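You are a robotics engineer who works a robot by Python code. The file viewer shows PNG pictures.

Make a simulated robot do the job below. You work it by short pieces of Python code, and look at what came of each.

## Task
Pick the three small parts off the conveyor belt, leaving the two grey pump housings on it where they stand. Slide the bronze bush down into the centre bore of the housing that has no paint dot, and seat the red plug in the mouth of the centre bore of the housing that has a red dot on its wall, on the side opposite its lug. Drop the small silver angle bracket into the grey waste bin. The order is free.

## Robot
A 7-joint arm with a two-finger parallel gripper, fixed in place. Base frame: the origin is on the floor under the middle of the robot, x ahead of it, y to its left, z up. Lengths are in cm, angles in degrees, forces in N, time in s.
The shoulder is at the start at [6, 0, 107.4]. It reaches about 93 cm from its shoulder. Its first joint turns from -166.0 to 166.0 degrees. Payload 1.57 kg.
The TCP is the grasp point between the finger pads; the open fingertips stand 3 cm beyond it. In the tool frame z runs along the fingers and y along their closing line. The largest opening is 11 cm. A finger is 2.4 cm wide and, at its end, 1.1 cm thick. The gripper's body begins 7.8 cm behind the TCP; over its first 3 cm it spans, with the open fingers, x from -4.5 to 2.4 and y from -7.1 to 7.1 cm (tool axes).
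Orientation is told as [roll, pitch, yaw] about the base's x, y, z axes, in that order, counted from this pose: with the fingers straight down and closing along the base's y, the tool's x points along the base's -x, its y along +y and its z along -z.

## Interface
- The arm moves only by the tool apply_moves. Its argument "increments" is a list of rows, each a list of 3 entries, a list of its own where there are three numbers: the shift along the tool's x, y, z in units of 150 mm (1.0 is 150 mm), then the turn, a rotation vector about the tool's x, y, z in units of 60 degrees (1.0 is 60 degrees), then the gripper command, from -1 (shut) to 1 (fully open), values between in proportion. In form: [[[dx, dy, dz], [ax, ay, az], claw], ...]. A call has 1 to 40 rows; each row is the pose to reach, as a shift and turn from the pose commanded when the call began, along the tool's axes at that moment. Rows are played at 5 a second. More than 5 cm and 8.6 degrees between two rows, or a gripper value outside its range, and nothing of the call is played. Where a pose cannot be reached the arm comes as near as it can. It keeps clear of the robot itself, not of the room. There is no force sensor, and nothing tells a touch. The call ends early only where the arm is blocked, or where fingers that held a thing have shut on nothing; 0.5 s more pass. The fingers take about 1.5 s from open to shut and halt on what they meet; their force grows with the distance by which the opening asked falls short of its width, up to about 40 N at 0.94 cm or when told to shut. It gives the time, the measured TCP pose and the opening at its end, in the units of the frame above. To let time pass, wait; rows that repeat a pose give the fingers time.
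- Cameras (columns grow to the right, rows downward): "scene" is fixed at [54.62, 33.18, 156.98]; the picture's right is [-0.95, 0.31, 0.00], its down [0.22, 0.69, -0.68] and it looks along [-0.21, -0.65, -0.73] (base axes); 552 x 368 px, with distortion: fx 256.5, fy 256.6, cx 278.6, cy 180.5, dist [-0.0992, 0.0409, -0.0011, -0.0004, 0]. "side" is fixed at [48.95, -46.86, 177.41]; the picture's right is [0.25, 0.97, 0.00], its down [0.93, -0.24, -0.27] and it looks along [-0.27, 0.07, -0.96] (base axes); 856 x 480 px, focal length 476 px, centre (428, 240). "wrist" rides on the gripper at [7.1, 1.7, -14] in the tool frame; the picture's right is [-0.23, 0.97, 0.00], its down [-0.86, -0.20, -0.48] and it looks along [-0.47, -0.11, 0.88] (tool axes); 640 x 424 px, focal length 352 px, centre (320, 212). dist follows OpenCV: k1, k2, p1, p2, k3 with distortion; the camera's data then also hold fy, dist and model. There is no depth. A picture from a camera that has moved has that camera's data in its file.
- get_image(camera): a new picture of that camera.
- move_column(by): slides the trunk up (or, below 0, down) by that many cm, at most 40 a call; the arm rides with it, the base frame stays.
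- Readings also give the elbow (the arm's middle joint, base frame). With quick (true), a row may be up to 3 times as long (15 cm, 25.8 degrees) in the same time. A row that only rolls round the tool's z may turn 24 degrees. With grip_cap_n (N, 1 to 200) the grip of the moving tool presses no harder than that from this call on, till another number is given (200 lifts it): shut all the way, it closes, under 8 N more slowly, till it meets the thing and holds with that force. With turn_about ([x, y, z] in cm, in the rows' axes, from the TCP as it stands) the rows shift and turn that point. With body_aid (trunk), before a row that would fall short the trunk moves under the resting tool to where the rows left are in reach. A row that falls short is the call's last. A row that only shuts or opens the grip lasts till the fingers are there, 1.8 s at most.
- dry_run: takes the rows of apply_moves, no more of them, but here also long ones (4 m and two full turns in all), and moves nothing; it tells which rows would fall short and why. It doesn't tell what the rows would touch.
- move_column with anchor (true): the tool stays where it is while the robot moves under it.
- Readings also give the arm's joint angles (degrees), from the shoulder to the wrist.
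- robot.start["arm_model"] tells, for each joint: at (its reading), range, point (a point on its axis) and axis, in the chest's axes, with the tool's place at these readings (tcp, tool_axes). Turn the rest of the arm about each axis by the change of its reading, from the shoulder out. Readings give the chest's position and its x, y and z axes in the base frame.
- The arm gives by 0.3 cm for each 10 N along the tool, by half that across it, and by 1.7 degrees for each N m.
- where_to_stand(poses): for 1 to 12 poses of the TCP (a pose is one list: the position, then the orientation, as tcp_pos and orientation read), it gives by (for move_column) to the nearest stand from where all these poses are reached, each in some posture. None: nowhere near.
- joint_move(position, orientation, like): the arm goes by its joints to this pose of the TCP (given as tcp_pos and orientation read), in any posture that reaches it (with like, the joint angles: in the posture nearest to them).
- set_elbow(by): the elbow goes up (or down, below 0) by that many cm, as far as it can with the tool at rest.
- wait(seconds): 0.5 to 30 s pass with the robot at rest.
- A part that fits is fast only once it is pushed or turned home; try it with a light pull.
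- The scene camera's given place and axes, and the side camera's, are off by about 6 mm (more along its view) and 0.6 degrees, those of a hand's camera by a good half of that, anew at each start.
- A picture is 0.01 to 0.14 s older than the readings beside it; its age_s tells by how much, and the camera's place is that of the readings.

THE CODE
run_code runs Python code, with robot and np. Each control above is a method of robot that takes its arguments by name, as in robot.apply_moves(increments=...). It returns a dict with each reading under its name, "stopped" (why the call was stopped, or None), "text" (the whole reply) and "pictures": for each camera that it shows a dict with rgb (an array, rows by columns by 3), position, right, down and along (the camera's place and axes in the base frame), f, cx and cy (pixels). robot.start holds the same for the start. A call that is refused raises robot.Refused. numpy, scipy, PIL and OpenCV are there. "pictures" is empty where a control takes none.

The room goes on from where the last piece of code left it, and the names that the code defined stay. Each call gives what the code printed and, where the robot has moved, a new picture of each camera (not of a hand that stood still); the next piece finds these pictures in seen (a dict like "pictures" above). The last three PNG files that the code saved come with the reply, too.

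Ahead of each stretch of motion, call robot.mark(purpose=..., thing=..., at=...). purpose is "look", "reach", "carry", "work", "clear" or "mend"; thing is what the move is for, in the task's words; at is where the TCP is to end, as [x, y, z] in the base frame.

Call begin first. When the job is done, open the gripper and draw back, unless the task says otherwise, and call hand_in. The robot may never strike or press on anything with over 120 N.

Request:
begin()

```text
The code runs in /workdir/runs/start0.
time_s: 0.0
tcp_pos: [-5.2, -51.54, 111.72]
orientation: [0.0, -0.1, 0.0]
opening: 10.99
joint angles: [102.2, 18.9, 8.6, 65.8, 0.5, 86.7, -102.7]
elbow: [2.69, -15.0, 134.34]
trunk travel left (down, up): [-48.1, 10.9]
chest position: [-0.06, -0.06, 107.3]
chest axes: [[1.0, 0.0, 0.0], [0.0, 1.0, 0.0001], [0.0, -0.0001, 1.0]]
at 0 s; pictures: scene, wrist, side
```

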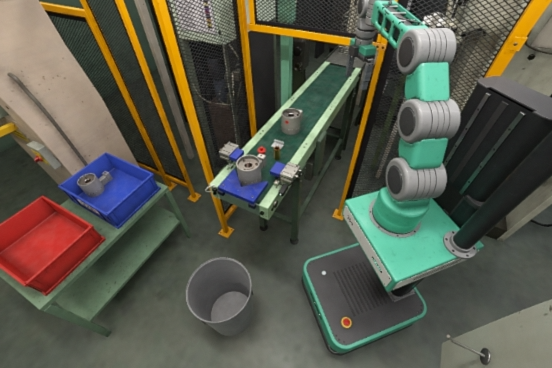

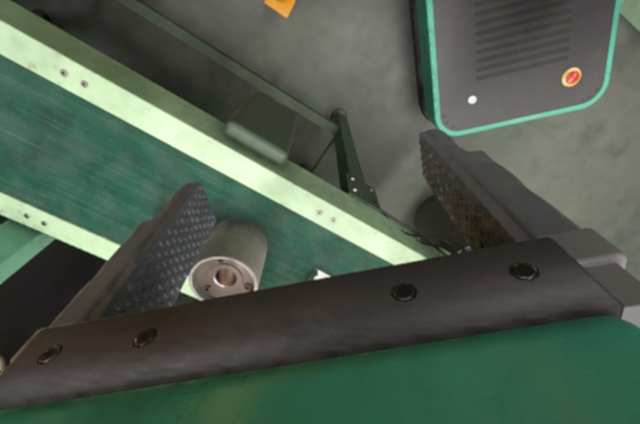

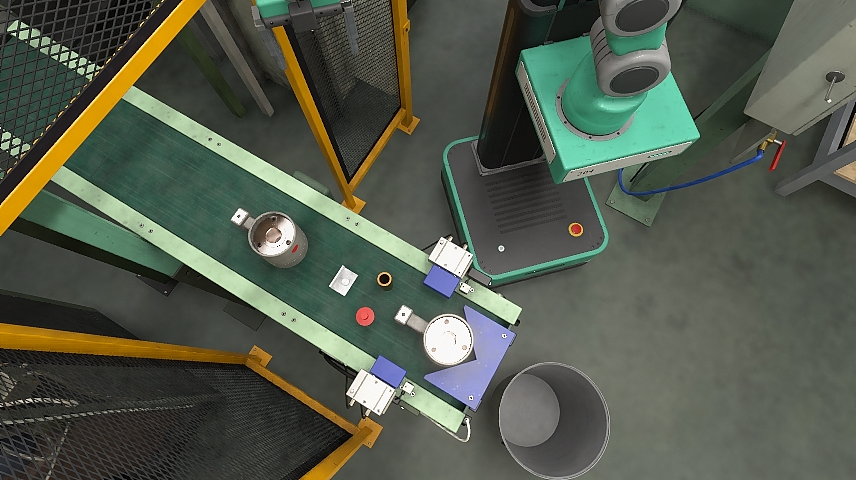

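```python
import cv2, json
from PIL import Image
S=robot.start
print(S.keys())
for k,v in S.items():
    if k!='pictures': print(k,v)
for c,p in S['pictures'].items():
    print(c,{k:v for k,v in p.items() if k!='rgb'})
def crop(p,x0,y0,x1,y1,s,name):
    im=p['rgb'] if isinstance(p,dict) else p
    a=cv2.resize(np.ascontiguousarray(im[y0:y1,x0:x1]),None,fx=s,fy=s,interpolation=cv2.INTER_CUBIC)
    Image.fromarray(a).save(name); return a
P=S['pictures']
crop(P['side'],210,180,530,420,4,'a.png')
crop(P['scene'],200,90,330,230,7,'b.png')
crop(P['wrist'],160,190,360,320,5,'c.png')
```

```text
dict_keys(['stopped', 'text', 'time_s', 'tcp_pos', 'orientation', 'opening', 'joint angles', 'elbow', 'trunk travel left (down, up)', 'chest position', 'chest axes', 'pictures', 'arm_model'])
stopped None
text time_s: 0.0
tcp_pos: [-5.2, -51.54, 111.72]
orientation: [0.0, -0.1, 0.0]
opening: 10.99
joint angles: [102.2, 18.9, 8.6, 65.8, 0.5, 86.7, -102.7]
elbow: [2.69, -15.0, 134.34]
trunk travel left (down, up): [-48.1, 10.9]
chest position: [-0.06, -0.06, 107.3]
chest axes: [[1.0, 0.0, 0.0], [0.0, 1.0, 0.0001], [0.0, -0.0001, 1.0]]
time_s 0.0
tcp_pos [-5.2, -51.54, 111.72]
orientation [0.0, -0.1, 0.0]
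opening 10.99
joint angles [102.2, 18.9, 8.6, 65.8, 0.5, 86.7, -102.7]
elbow [2.69, -15.0, 134.34]
trunk travel left (down, up) [-48.1, 10.9]
chest position [-0.06, -0.06, 107.3]
chest axes [[1.0, 0.0, 0.0], [0.0, 1.0, 0.0001], [0.0, -0.0001, 1.0]]
arm_model {'at': [102.17, 18.85, 8.6, 65.84, 0.51, 86.71, -102.67], 'range': [[-164.0, 164.0], [-84.0, 118.0], [-26.0, 95.0], [2.0, 147.0], [-84.0, 84.0], [-115.0, 115.0], [-172.0, 172.0]], 'point': [[6.0, 0.01, -16.4], [6.01, 0.01, 0.01], [4.94, -4.93, 14.81], [2.73, -15.2, 26.98], [-3.48, -43.99, 29.0], [-5.17, -51.52, 28.56], [-5.18, -51.52, 21.56]], 'axis': [[0.0, -0.0001, -1.0], [0.9775, -0.2107, 0.0], [0.9775, -0.2107, 0.0], [0.9775, -0.2107, 0.0], [0.012, 0.056, -0.9984], [0.9756, -0.2194, -0.0005], [-0.0005, 0.0001, -1.0]], 'slides': [False, False, False, False, False, False, False], 'tcp': [-5.18, -51.52, 4.26], 'tool_axes': [[-1.0, 0.0, 0.0005], [0.0, 1.0, 0.0001], [-0.0005, 0.0001, -1.0]]}
scene {'position': array([ 54.62,  33.18, 156.98]), 'right': array([-0.9517,  0.307 ,  0.    ]), 'down': array([ 0.2241,  0.6949, -0.6833]), 'along': array([-0.2098, -0.6503, -0.7301]), 'f': 256.5, 'cx': 278.6, 'cy': 180.5, 'fy': 256.6, 'dist': array([-0.0992,  0.0409, -0.0011, -0.0004,  0.    ]), 'model': 'radial', 'age_s': 0.026}
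wrist {'position': array([-12.31, -49.8 , 125.58]), 'right': array([2.269e-01, 9.740e-01, 2.000e-04]), 'down': array([ 0.8558, -0.1995,  0.4773]), 'along': array([ 0.4648, -0.1081, -0.8788]), 'f': 352.5, 'cx': 320.0, 'cy': 212.0, 'age_s': 0.043}
side {'position': array([ 48.95, -46.86, 177.41]), 'right': array([0.2523, 0.9677, 0.    ]), 'down': array([ 0.9307, -0.2426, -0.2739]), 'along': array([-0.265 ,  0.0691, -0.9618]), 'f': 476.4, 'cx': 428.0, 'cy': 240.0, 'age_s': 0.051}
at 0 s; pictures: a.png, b.png, c.png
```

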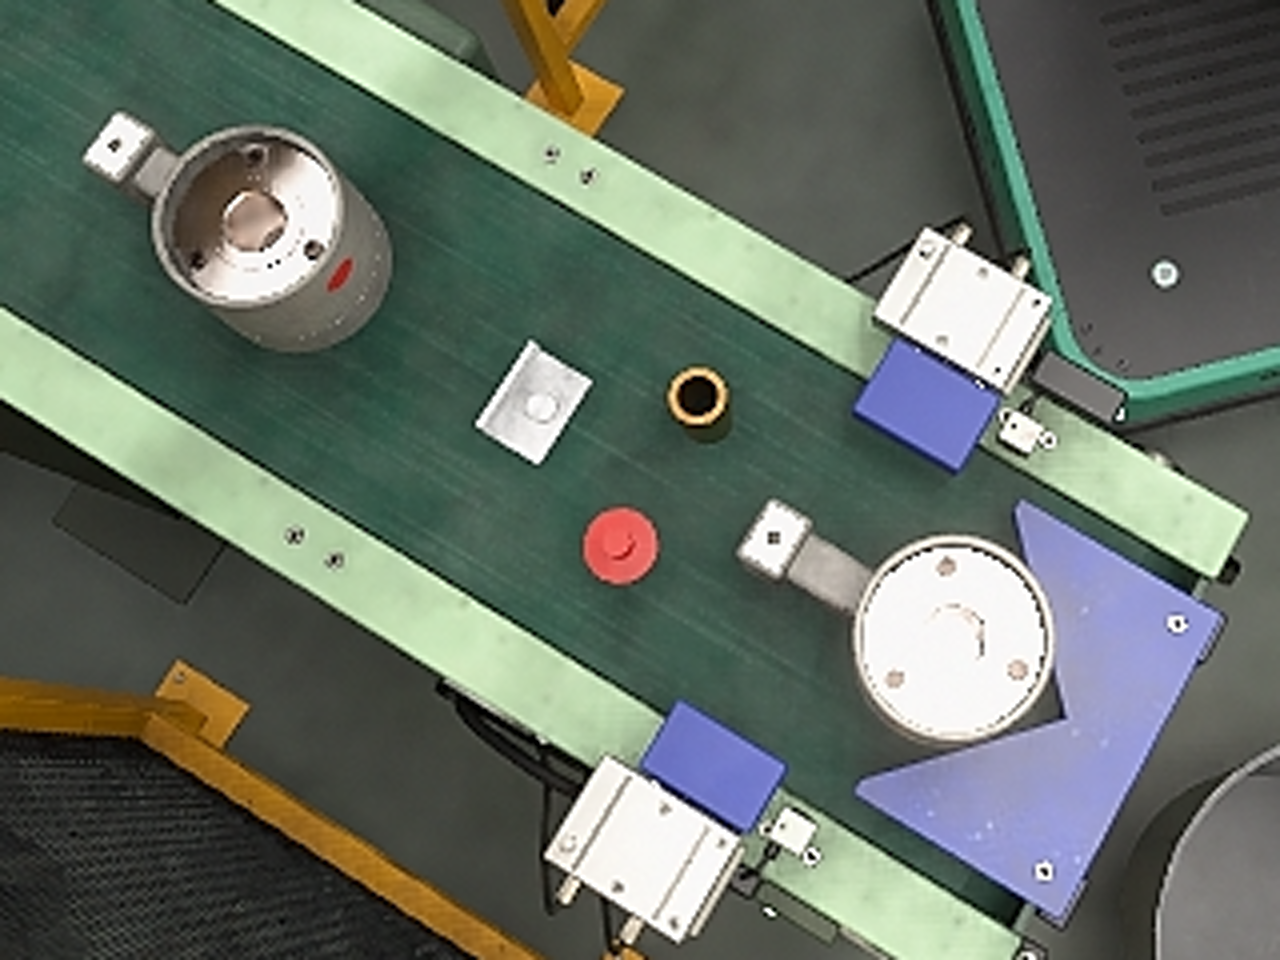

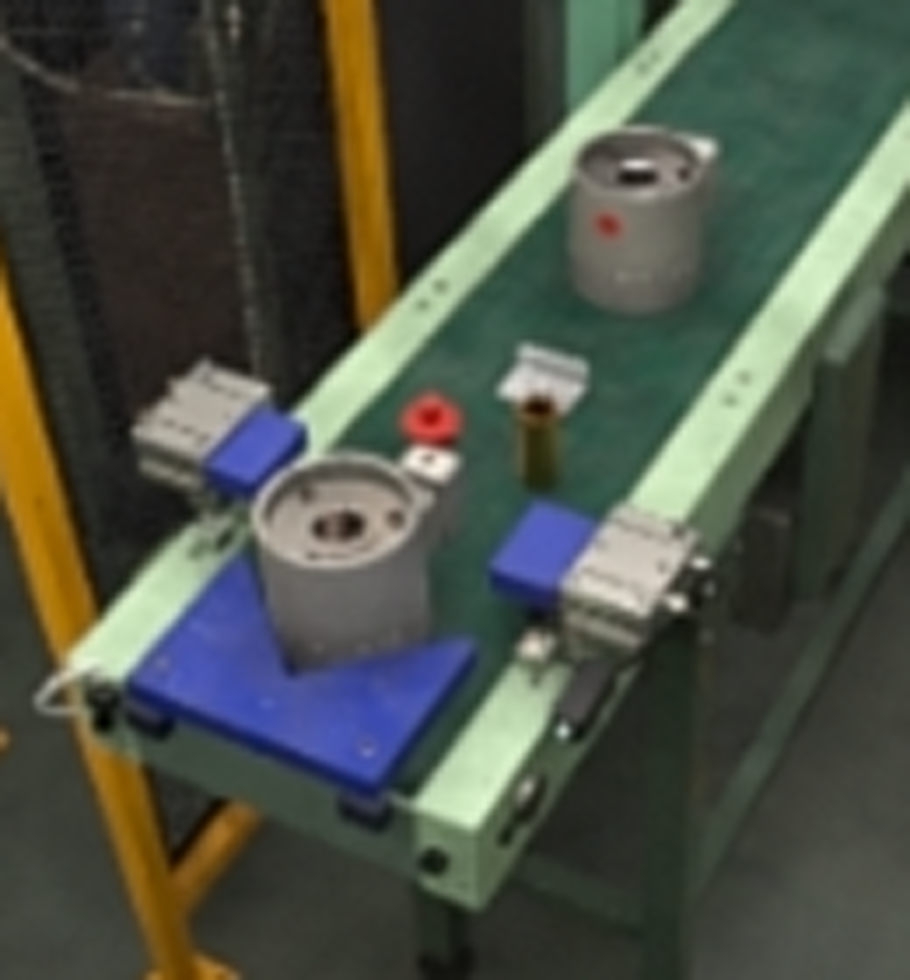

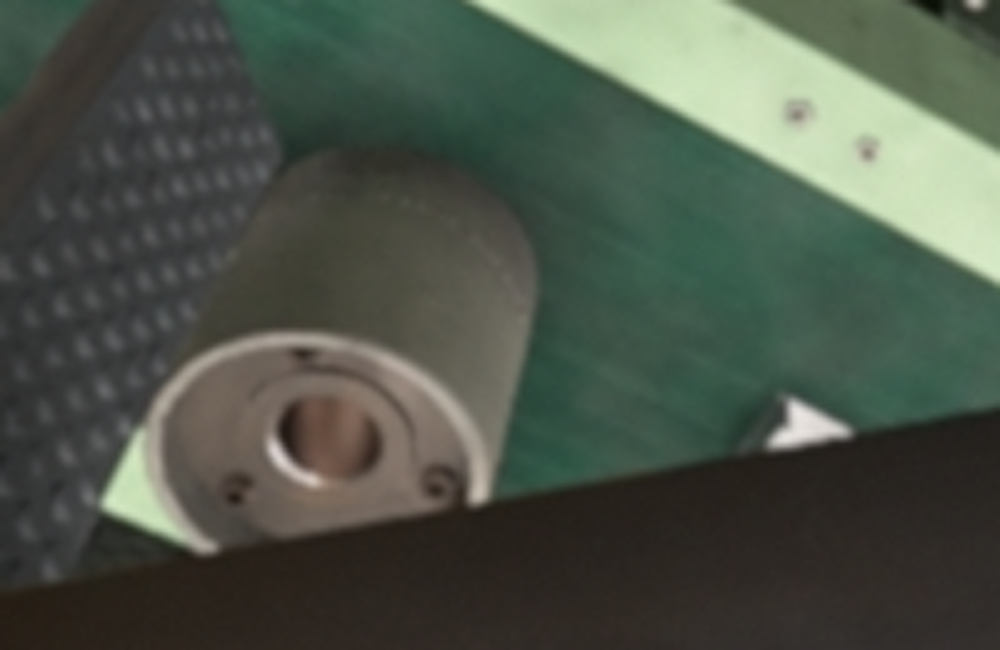

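```python
def ray(p,u,v):
    f=p['f']; fy=p.get('fy',f)
    if 'dist' in p:
        K=np.array([[f,0,p['cx']],[0,fy,p['cy']],[0,0,1.]])
        x,y=cv2.undistortPoints(np.array([[[u,v]]],float),K,np.array(p['dist'],float))[0,0]
    else:
        x=(u-p['cx'])/f; y=(v-p['cy'])/fy
    d=np.array(p['along'])+x*np.array(p['right'])+y*np.array(p['down'])
    return np.array(p['position'],float), d/np.linalg.norm(d)
def proj(p,X):
    X=np.atleast_2d(np.array(X,float))-np.array(p['position'])
    c=np.stack([X@p['right'],X@p['down'],X@p['along']],1)
    x=c[:,0]/c[:,2]; y=c[:,1]/c[:,2]
    if 'dist' in p:
        k1,k2,p1,p2,k3=p['dist']; r2=x*x+y*y; R=1+k1*r2+k2*r2*r2+k3*r2**3
        x,y=x*R+2*p1*x*y+p2*(r2+2*x*x), y*R+p1*(r2+2*y*y)+2*p2*x*y
    return np.stack([p['cx']+p['f']*x,p['cy']+p.get('fy',p['f'])*y],1)
def tri(*rays):
    A=np.zeros((3,3));b=np.zeros(3)
    for o,d in rays:
        M=np.eye(3)-np.outer(d,d);A+=M;b+=M@o
    X=np.linalg.solve(A,b)
    return X,[round(float(np.linalg.norm(np.cross(X-o,d))),2) for o,d in rays]
def onz(p,u,v,z):
    o,d=ray(p,u,v); return o+d*(z-o[2])/d[2]
sd=lambda X,Y:(210+(X+.5)/4-.5,180+(Y+.5)/4-.5)
sc=lambda X,Y:(200+(X+.5)/7-.5,90+(Y+.5)/7-.5)
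wr=lambda X,Y:(160+(X+.5)/5-.5,190+(Y+.5)/5-.5)
np.set_printoptions(precision=2,suppress=True)
pts={'screwA':((551,153),(741,380),(797,112)),'screwB':((588,176),(730,396),(866,150)),
'screwC':((295,535),(440,287),None),'screwD':((335,559),(424,301),None),
'bushtop':((698,396),(540,404),None),'plug':((619,541),(431,408),None),
'H1bore':((255,221),(634,172),(325,440)),'H2bore':((953,637),(338,525),None),
'lug2':((773,538),(430,460),None),'Vs1':((1177,624),(367,748),None),'Vs2':((1045,871),(161,665),None),
'brk1':((532,342),(586,362),(785,398)),'brk2':((476,424),(520,347),None),'brk3':((592,381),(568,412),None),'brk4':((538,464),(499,390),None)}
for k,(a,b,c) in pts.items():
    r=[ray(P['side'],*sd(*a)),ray(P['scene'],*sc(*b))]
    print(k,tri(*r), tri(*r,ray(P['wrist'],*wr(*c))) if c else '', tri(r[0],ray(P['wrist'],*wr(*c))) if c else '')
crop(P['side'],320,250,410,340,11,'a.png')
crop(P['scene'],245,130,295,170,20,'b.png')
crop(P['scene'],170,230,290,350,7,'c.png')
```

```text
screwA (array([ 12.44, -55.52,  78.82]), [0.06, 0.06]) (array([ 12.41, -55.61,  78.75]), [0.1, 0.06, 0.1]) (array([ 12.45, -55.62,  78.71]), [0.09, 0.09])
screwB (array([ 14.14, -53.8 ,  79.08]), [0.23, 0.23]) (array([ 14.09, -53.88,  78.98]), [0.25, 0.23, 0.06]) (array([ 14.24, -53.91,  78.67]), [0.05, 0.05])
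screwC (array([ 29.32, -72.65,  78.56]), [0.11, 0.11])  
screwD (array([ 31.08, -70.76,  79.01]), [0.17, 0.17])  
bushtop (array([ 28.68, -50.58,  84.6 ]), [0.2, 0.2])  
plug (array([ 34.28, -56.25,  81.28]), [0.08, 0.08])  
H1bore (array([ 15.49, -69.58,  87.52]), [0.0, 0.0]) (array([ 15.28, -69.79,  87.13]), [0.12, 0.22, 0.17]) (array([ 15.24, -69.78,  86.89]), [0.04, 0.04])
H2bore (array([ 43.45, -41.59,  86.59]), [0.04, 0.04])  
lug2 (array([ 36.34, -48.68,  83.62]), [0.14, 0.14])  
Vs1 (array([ 45.16, -30.19,  80.37]), [0.16, 0.16])  
Vs2 (array([ 54.92, -39.85,  80.39]), [0.03, 0.03])  
brk1 (array([ 22.89, -58.45,  80.65]), [0.17, 0.17]) (array([ 22.53, -58.64,  79.87]), [0.33, 0.49, 0.49]) (array([ 22.64, -58.59,  79.02]), [0.08, 0.08])
brk2 (array([ 26.34, -62.23,  80.  ]), [0.08, 0.08])  
brk3 (array([ 25.09, -56.04,  78.67]), [0.31, 0.31])  
brk4 (array([ 28.78, -59.71,  78.7 ]), [0.22, 0.22])
at 0 s; pictures: a.png, b.png, c.png
```

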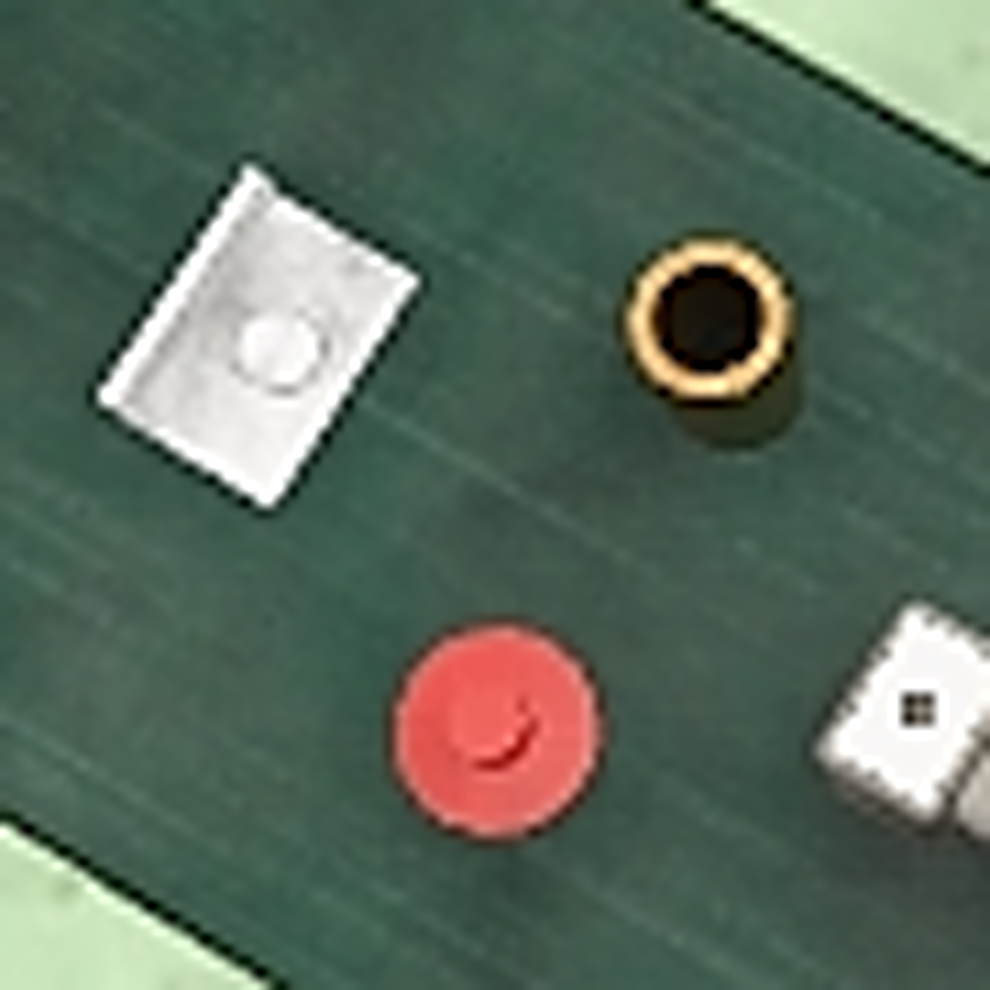

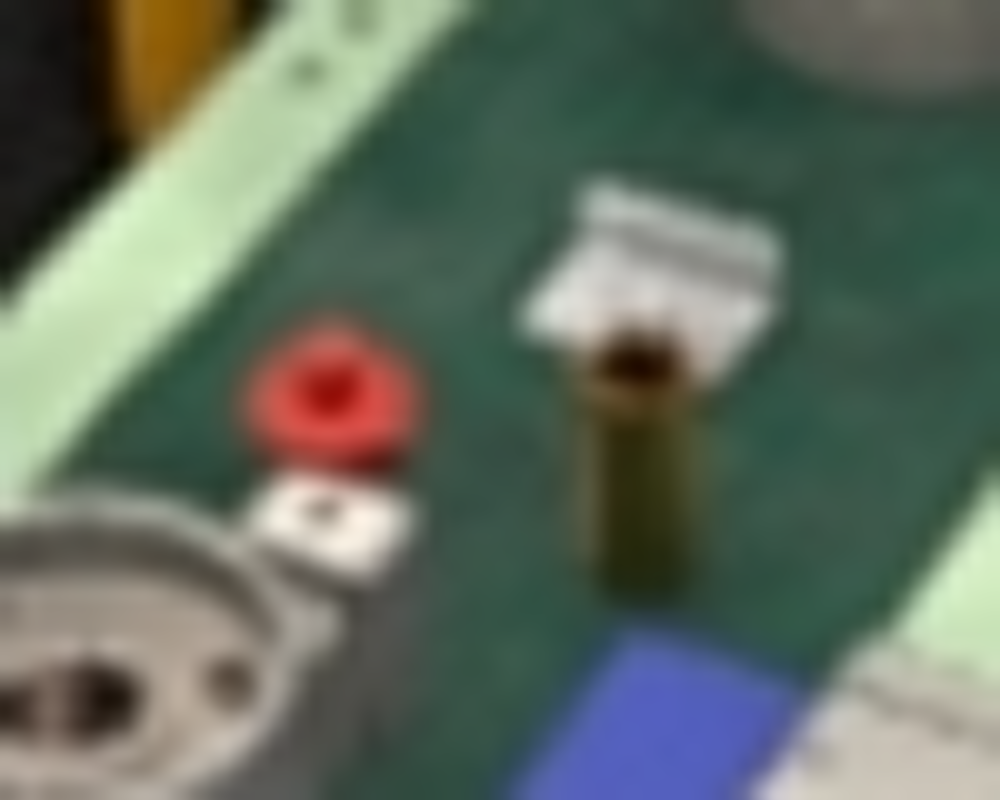

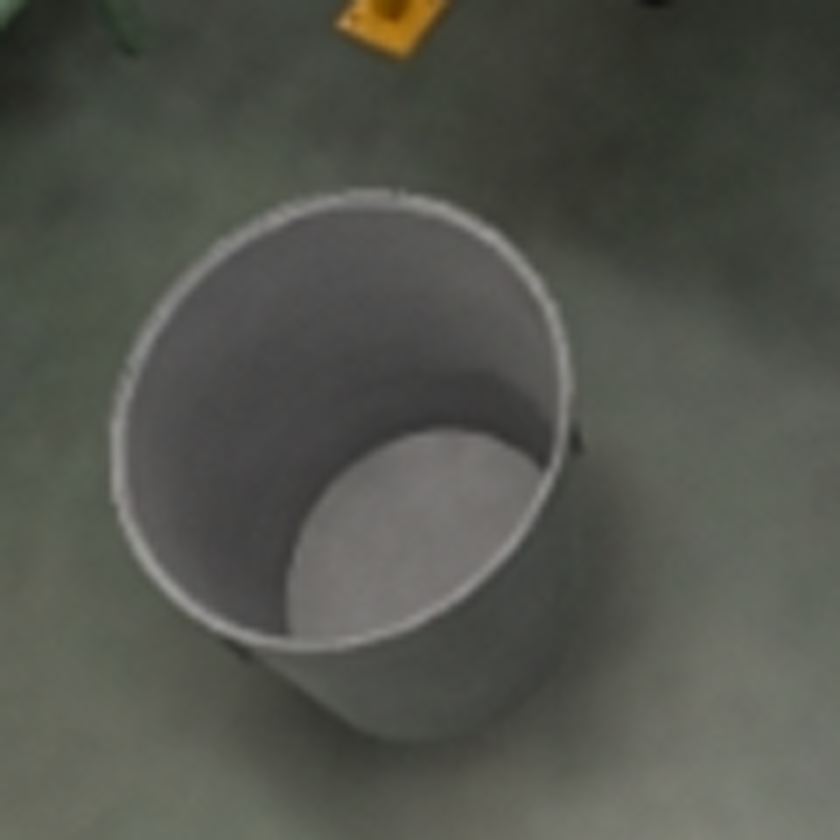

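```python
from scipy.optimize import least_squares
from scipy.spatial.transform import Rotation as Rot
scb=lambda X,Y:(170+(X+.5)/7-.5,230+(Y+.5)/7-.5)
rim_sc=[scb(*q) for q in [(380,196),(565,385),(117,450),(300,645),(200,270),(500,555),(500,240),(165,585)]]
rim_sd=[(548,363),(609,425),(500,410),(590,380),(515,376),(520,465),(596,462)]
def res(x):
    r=[]
    for p,L in ((P['scene'],rim_sc),(P['side'],rim_sd)):
        for u,v in L:
            X=onz(p,u,v,x[2]); r.append(np.hypot(*(X[:2]-x[:2]))-x[3])
    return r
s=least_squares(res,[70,-10,45,16]);print('bin',s.x,s.fun)
print('fence post base',onz(P['side'],355,205,0),onz(P['scene'],340,215,0), onz(P['side'],408,122,0))
print('post2',onz(P['side'],259,357,0),onz(P['side'],368,432,0),onz(P['scene'],226,232,0))
for z in (100,110,115,120): print('beam',z,onz(P['side'],200,0,z),onz(P['side'],0,230,z),onz(P['scene'],250,30,z),onz(P['scene'],350,44,z))
for yaw in (0,45,-45,90,-90,135,-135):
    print(yaw,[robot.where_to_stand(poses=[list(q)+[0,0,yaw]])['text'] for q in [(28.7,-50.6,85),(43.5,-41.6,90),(34.3,-56.2,83),(15.3,-69.7,90),(25.7,-59,81),(68,-15,70)]])
crop(P['side'],230,0,450,230,4,'a.png')
crop(P['scene'],230,0,470,240,4,'b.png')
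```

```text
bin [ 68.18 -16.4   38.8   14.87] [ 0.19  0.24 -0.54 -0.03 -0.54  0.11  0.44 -0.21 -0.5   0.25 -0.2  -0.24
 -0.14  0.61  0.56]
fence post base [-21.14 -58.42   0.  ] [-23.43 -58.78   0.  ] [-51.49 -29.28   0.  ]
post2 [  27.24 -104.4     0.  ] [ 61.91 -71.77   0.  ] [ 60.47 -70.41   0.  ]
beam 100 [-31.35 -72.4  100.  ] [   7.56 -111.25  100.  ] [  12.22 -165.46  100.  ] [ -42.62 -118.11  100.  ]
beam 110 [-20.98 -69.1  110.  ] [  12.91 -102.93  110.  ] [  19.66 -130.6   110.  ] [-25.56 -91.56 110.  ]
beam 115 [-15.79 -67.45 115.  ] [ 15.58 -98.77 115.  ] [  23.38 -113.17  115.  ] [-17.02 -78.28 115.  ]
beam 120 [-10.61 -65.8  120.  ] [ 18.25 -94.61 120.  ] [ 27.1  -95.74 120.  ] [ -8.49 -65.01 120.  ]
0 ['by: 0.0', 'by: 0.0', 'by: 0.0', 'by: None', 'by: 0.0', 'by: -10.0']
45 ['by: 0.0', 'by: 0.0', 'by: 0.0', 'by: None', 'by: 0.0', 'by: -10.0']
-45 ['by: 0.0', 'by: 0.0', 'by: 0.0', 'by: None', 'by: 0.0', 'by: -10.0']
90 ['by: 0.0', 'by: 0.0', 'by: 0.0', 'by: None', 'by: 0.0', 'by: -10.0']
-90 ['by: 0.0', 'by: 0.0', 'by: 0.0', 'by: None', 'by: 0.0', 'by: -10.0']
135 ['by: 0.0', 'by: -10.0', 'by: 0.0', 'by: None', 'by: 0.0', 'by: -10.0']
-135 ['by: 0.0', 'by: 0.0', 'by: 0.0', 'by: None', 'by: 0.0', 'by: -10.0']
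at 0 s; pictures: scene, wrist, side, a.png, b.png
```

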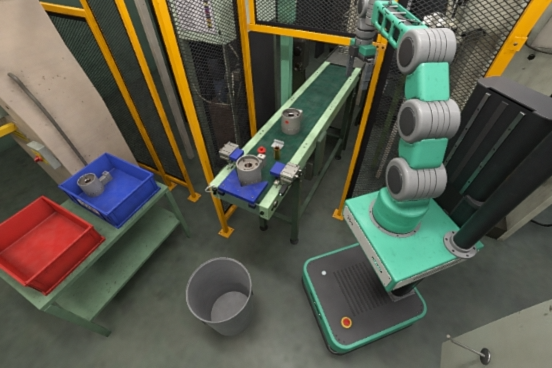

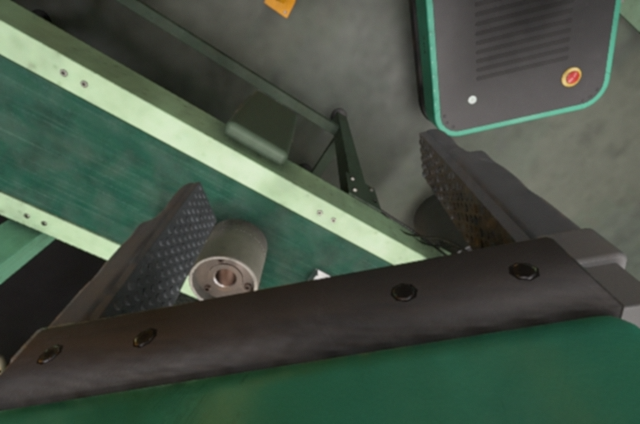

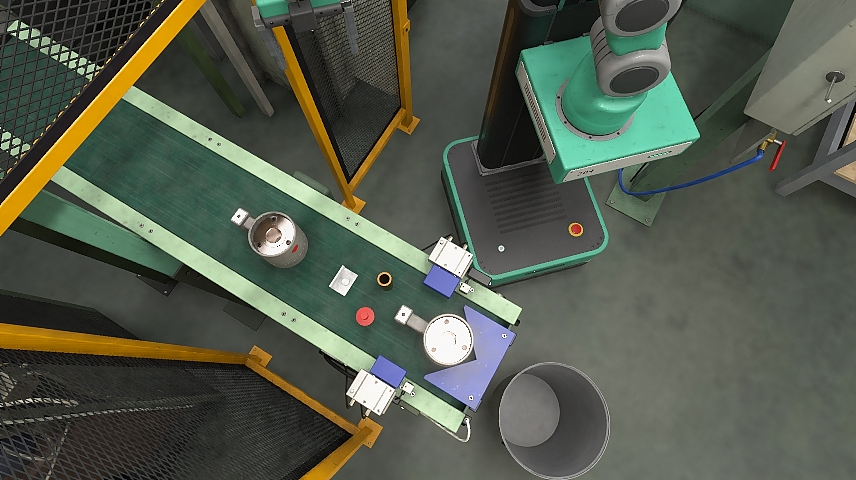

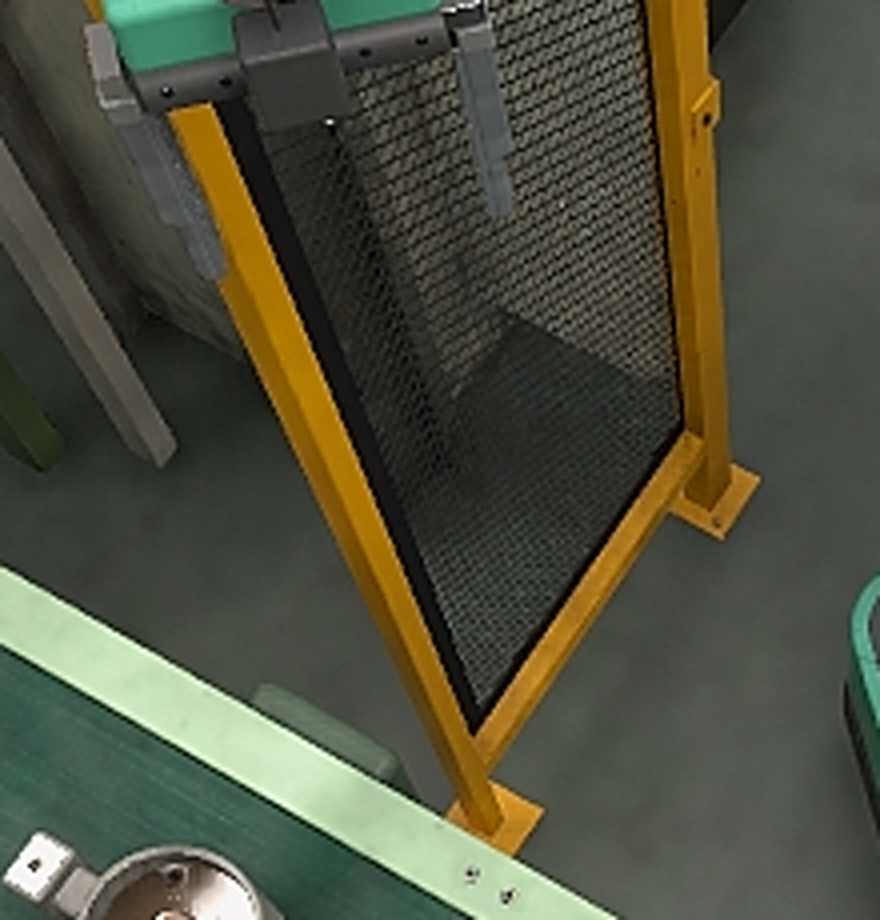

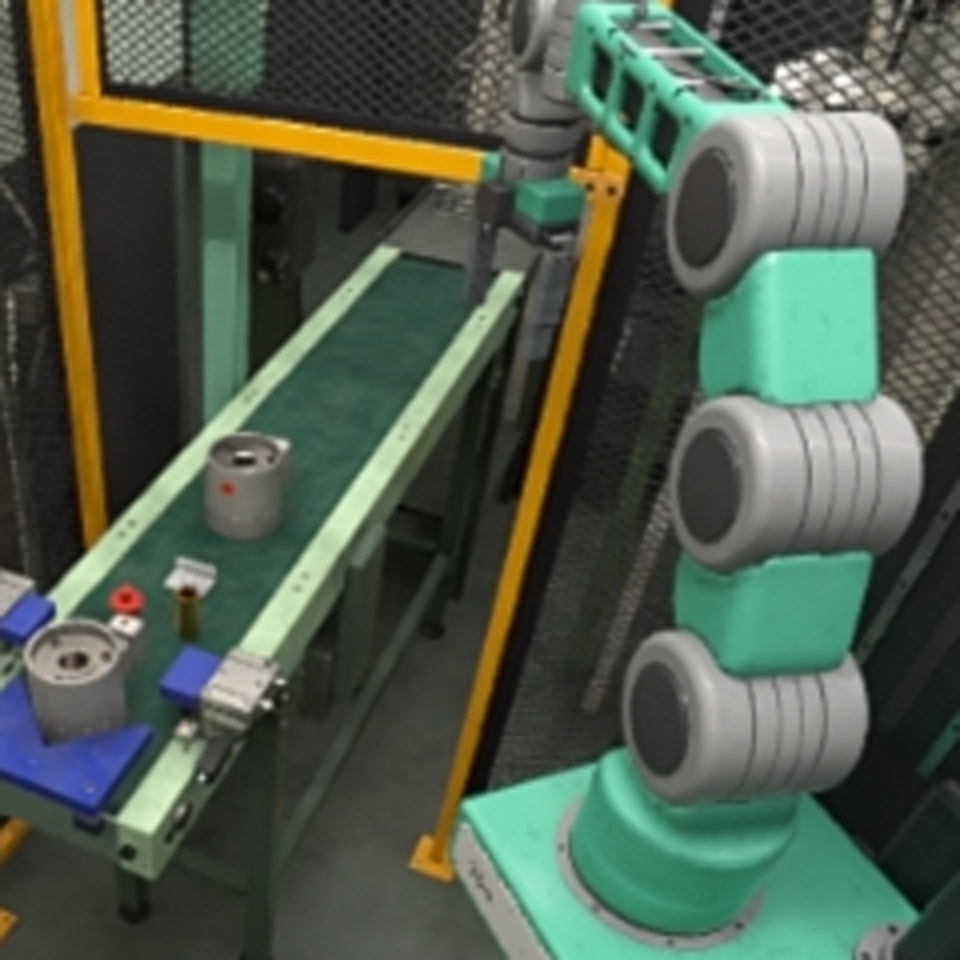

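```python
from scipy.spatial.transform import Slerp
from scipy.interpolate import CubicSpline, PchipInterpolator
R0=np.diag([-1.,1,-1])
def Rrpy(o): return Rot.from_euler('xyz',o,degrees=True).as_matrix()@R0
def rpy(R): return Rot.from_matrix(R@R0.T).as_euler('xyz',degrees=True)
def Ryl(yaw,lean=0): return Rrpy([0,-lean,yaw])
print(Ryl(-82,12)[:,2])
cmd={'p':np.array(S['tcp_pos'],float),'R':Rrpy(S['orientation']),'g':11.0}
def torows(L):
    rows=[]
    for p,R,g in L:
        d=cmd['R'].T@(p-cmd['p'])/15
        a=Rot.from_matrix(cmd['R'].T@R).as_rotvec(degrees=True)/60
        rows.append([[float(x) for x in d],[float(x) for x in a],float(np.clip(g/5.5-1,-1,1))])
    return rows
def bez(C,t):
    C=[np.array(c,float) for c in C]
    while len(C)>1: C=[a*(1-t)+b*t for a,b in zip(C[:-1],C[1:])]
    return C[0]
def plan(p,R=None,g=None,via=(),v=3.8,w=7.0,nmin=3,rspan=(0,1),gspan=(0,1)):
    R=cmd['R'] if R is None else R; g=cmd['g'] if g is None else g
    C=[cmd['p']]+list(via)+[p]
    T=np.linspace(0,1,400); X=np.array([bez(C,t) for t in T])
    s=np.r_[0,np.cumsum(np.linalg.norm(np.diff(X,axis=0),axis=1))]; Ln=s[-1]
    rv=Rot.from_matrix(cmd['R'].T@R).as_rotvec(); ang=np.degrees(np.linalg.norm(rv))
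    n=max(nmin,int(np.ceil(1.5*Ln/v)),int(np.ceil(1.5*ang/w/(rspan[1]-rspan[0]))))
    L=[]
    for i in range(1,n+1):
        t=i/n; u=3*t*t-2*t**3
        q=np.array([np.interp(u*Ln,s,X[:,k]) for k in range(3)]) if Ln>1e-6 else np.array(p,float)
        ur=np.clip((u-rspan[0])/(rspan[1]-rspan[0]),0,1); ug=np.clip((u-gspan[0])/(gspan[1]-gspan[0]),0,1)
        L.append((q,cmd['R']@Rot.from_rotvec(rv*ur).as_matrix(),cmd['g']+(g-cmd['g'])*ug))
    return L
LOG=[]
def play(L,**kw):
    r=robot.apply_moves(increments=torows(L),**kw)
    cmd['p'],cmd['R'],cmd['g']=np.array(L[-1][0],float),L[-1][1],L[-1][2]
    print('stopped',r['stopped']); print(r['text']); print('cmd',cmd['p'],rpy(cmd['R']))
    LOG.append(r); return r
for lean in (4,6,8,10,12,15,20):
    print(lean,[robot.where_to_stand(poses=[list(q)+[0,-lean,-82]])['text'] for q in [(34.3,-56.2,83),(15.3,-69.7,89),(15.3,-69.7,94),(15.3,-69.7,100)]])
L=plan([28.7,-50.6,100],Ryl(-55),6.0)
print(len(L),robot.dry_run(increments=torows(L))['text'])
am=S['arm_model'];pt=np.array(am['point']);print(np.linalg.norm(np.diff(pt,axis=0),axis=1))
```

```text
[ 0.03 -0.21 -0.98]
4 ['by: 0.0', 'by: None', 'by: None', 'by: None']
6 ['by: 0.0', 'by: None', 'by: None', 'by: None']
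8 ['by: 0.0', 'by: None', 'by: None', 'by: None']
10 ['by: 0.0', 'by: None', 'by: None', 'by: None']
12 ['by: 0.0', 'by: None', 'by: 10.0', 'by: None']
15 ['by: 0.0', 'by: 0.0', 'by: 10.0', 'by: 10.0']
20 ['by: 0.0', 'by: 0.0', 'by: 10.0', 'by: 10.0']
15 every row is in reach
[16.41 15.64 16.08 29.52  7.73  7.  ]
at 0 s; pictures: scene, wrist, side
```

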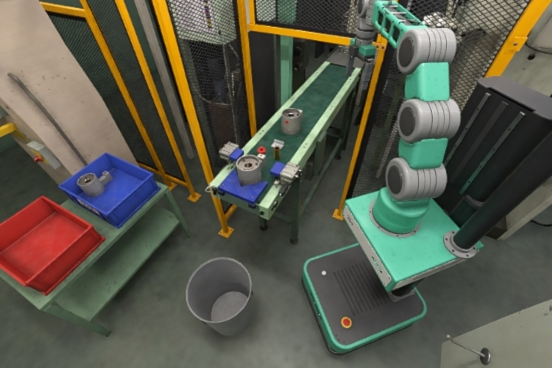

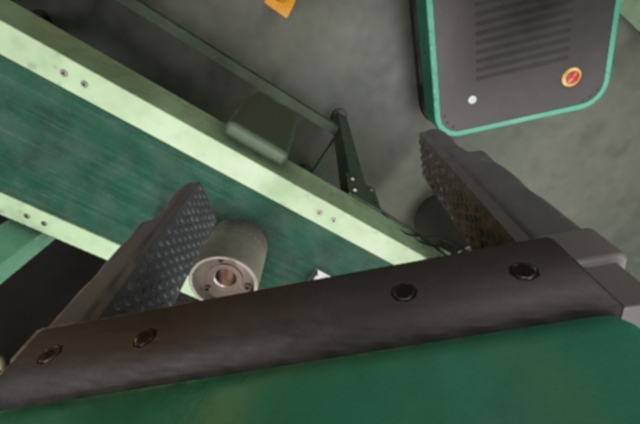

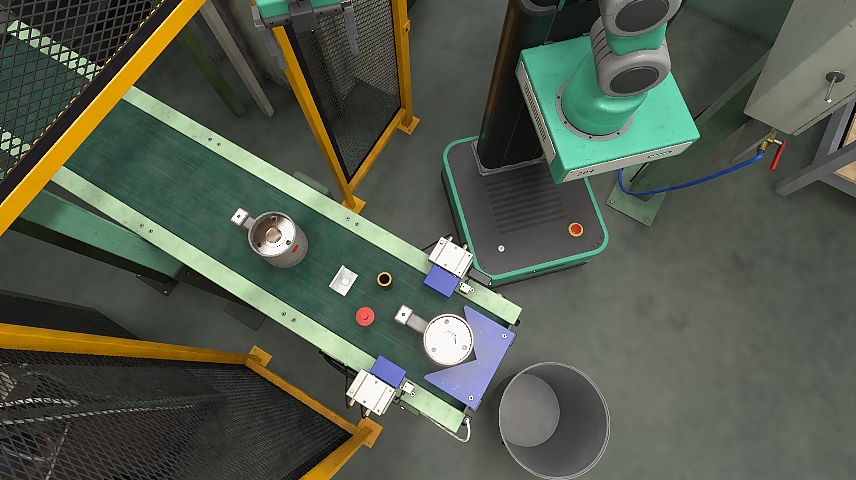

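```python
for lean in (8,12,15,18,22,26):
    L=[(np.array(q,float),Ryl(-82,lean),3) for q in [(34.3,-56.2,92),(34.3,-56.2,83),(30,-59,97),(15.3,-69.2,98),(15.3,-69.2,94),(15.3,-69.2,89)]]
    print(lean,robot.dry_run(increments=torows(L))['text'])
```

```text
8 every row is in reach
12 every row is in reach
15 every row is in reach
18 every row is in reach
22 every row is in reach
26 every row is in reach
at 0 s; pictures: scene, wrist, side
```

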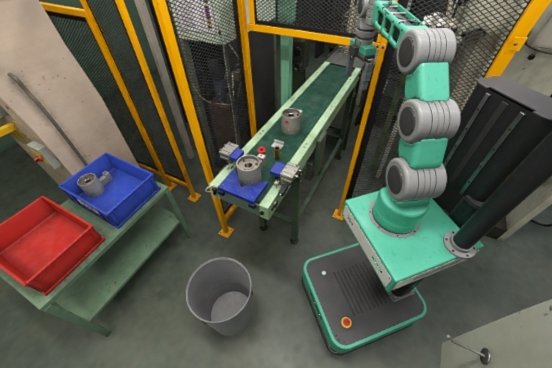

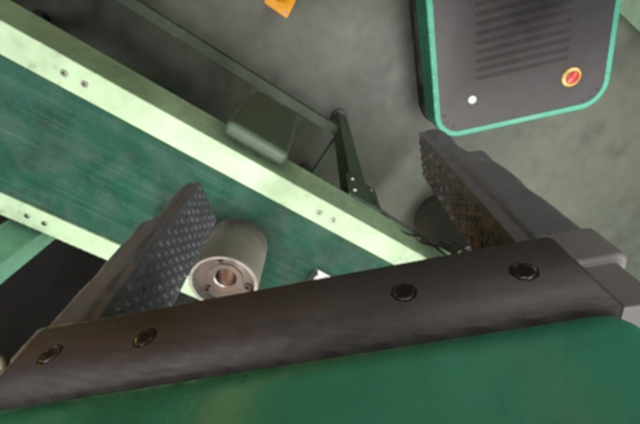

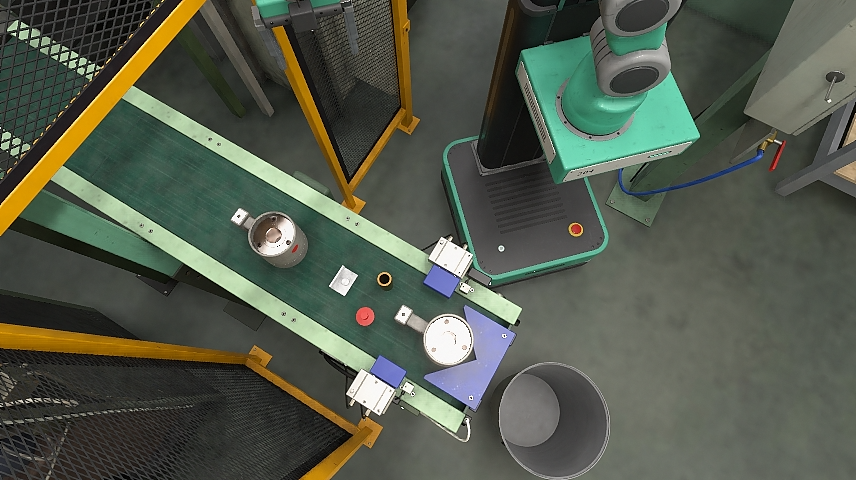

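```python
robot.mark(purpose='reach',thing='bronze bush',at=[28.7,-50.6,85.3])
L=plan([28.2,-50.2,98],Ryl(-55),6.0,via=[(20,-50.5,110)])
r=play(L)
```

```text
stopped None
time_s: 3.5
tcp_pos: [28.1, -50.2, 97.81]
orientation: [-0.2, 0.3, -55.0]
opening: 5.95
joint angles: [66.0, 22.9, 16.9, 70.3, 0.6, 70.1, -11.6]
elbow: [14.0, -17.28, 131.69]
joints allow a turn about the tool's z of: [180.0, -160.0]
trunk travel left (down, up): [-48.1, 10.9]
chest position: [-0.05, -0.05, 107.3]
chest axes: [[1.0, 0.0, 0.0], [0.0, 1.0, 0.0], [0.0, 0.0, 1.0]]
cmd [ 28.2 -50.2  98. ] [  0.   0. -55.]
at 4 s; pictures: scene, wrist, side
```

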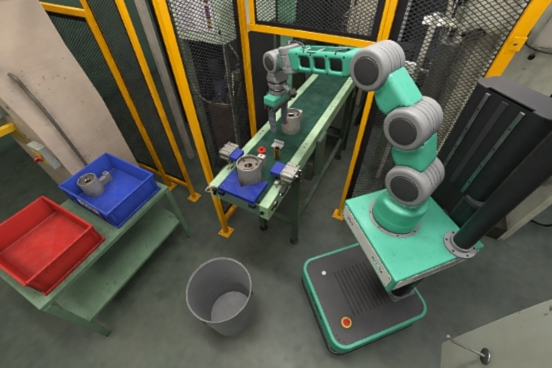

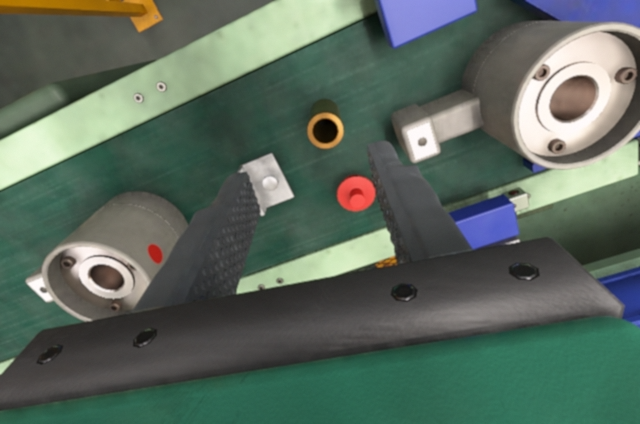

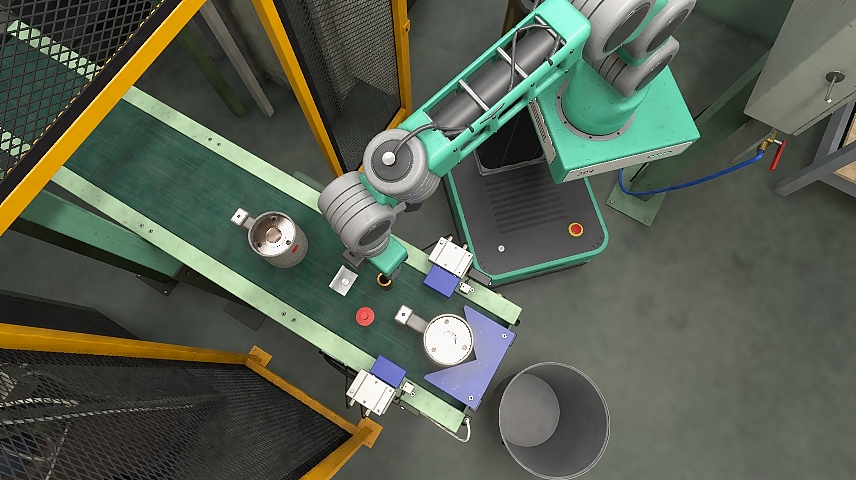

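```python
W0=P['wrist']; W1=seen['wrist']; V1=dict(seen)
print({k:v for k,v in W1.items() if k!='rgb'})
g=robot.get_image(camera='wrist'); print(g.keys(), g['text'])
print(r['pictures'].keys())
crop(W1,225,85,445,225,5,'a.png')
crop(W1,450,5,640,185,6,'b.png')
crop(W1,15,180,205,330,6,'c.png')
```

```text
{'position': array([ 25.55, -43.25, 111.81]), 'right': array([ 0.93,  0.37, -0.01]), 'down': array([ 0.33, -0.82,  0.47]), 'along': array([ 0.17, -0.44, -0.88]), 'f': 352.5, 'cx': 320.0, 'cy': 212.0, 'age_s': 0.036}
dict_keys(['stopped', 'text', 'taken', 'pictures']) taken
dict_keys([])
at 4 s; pictures: a.png, b.png, c.png
```

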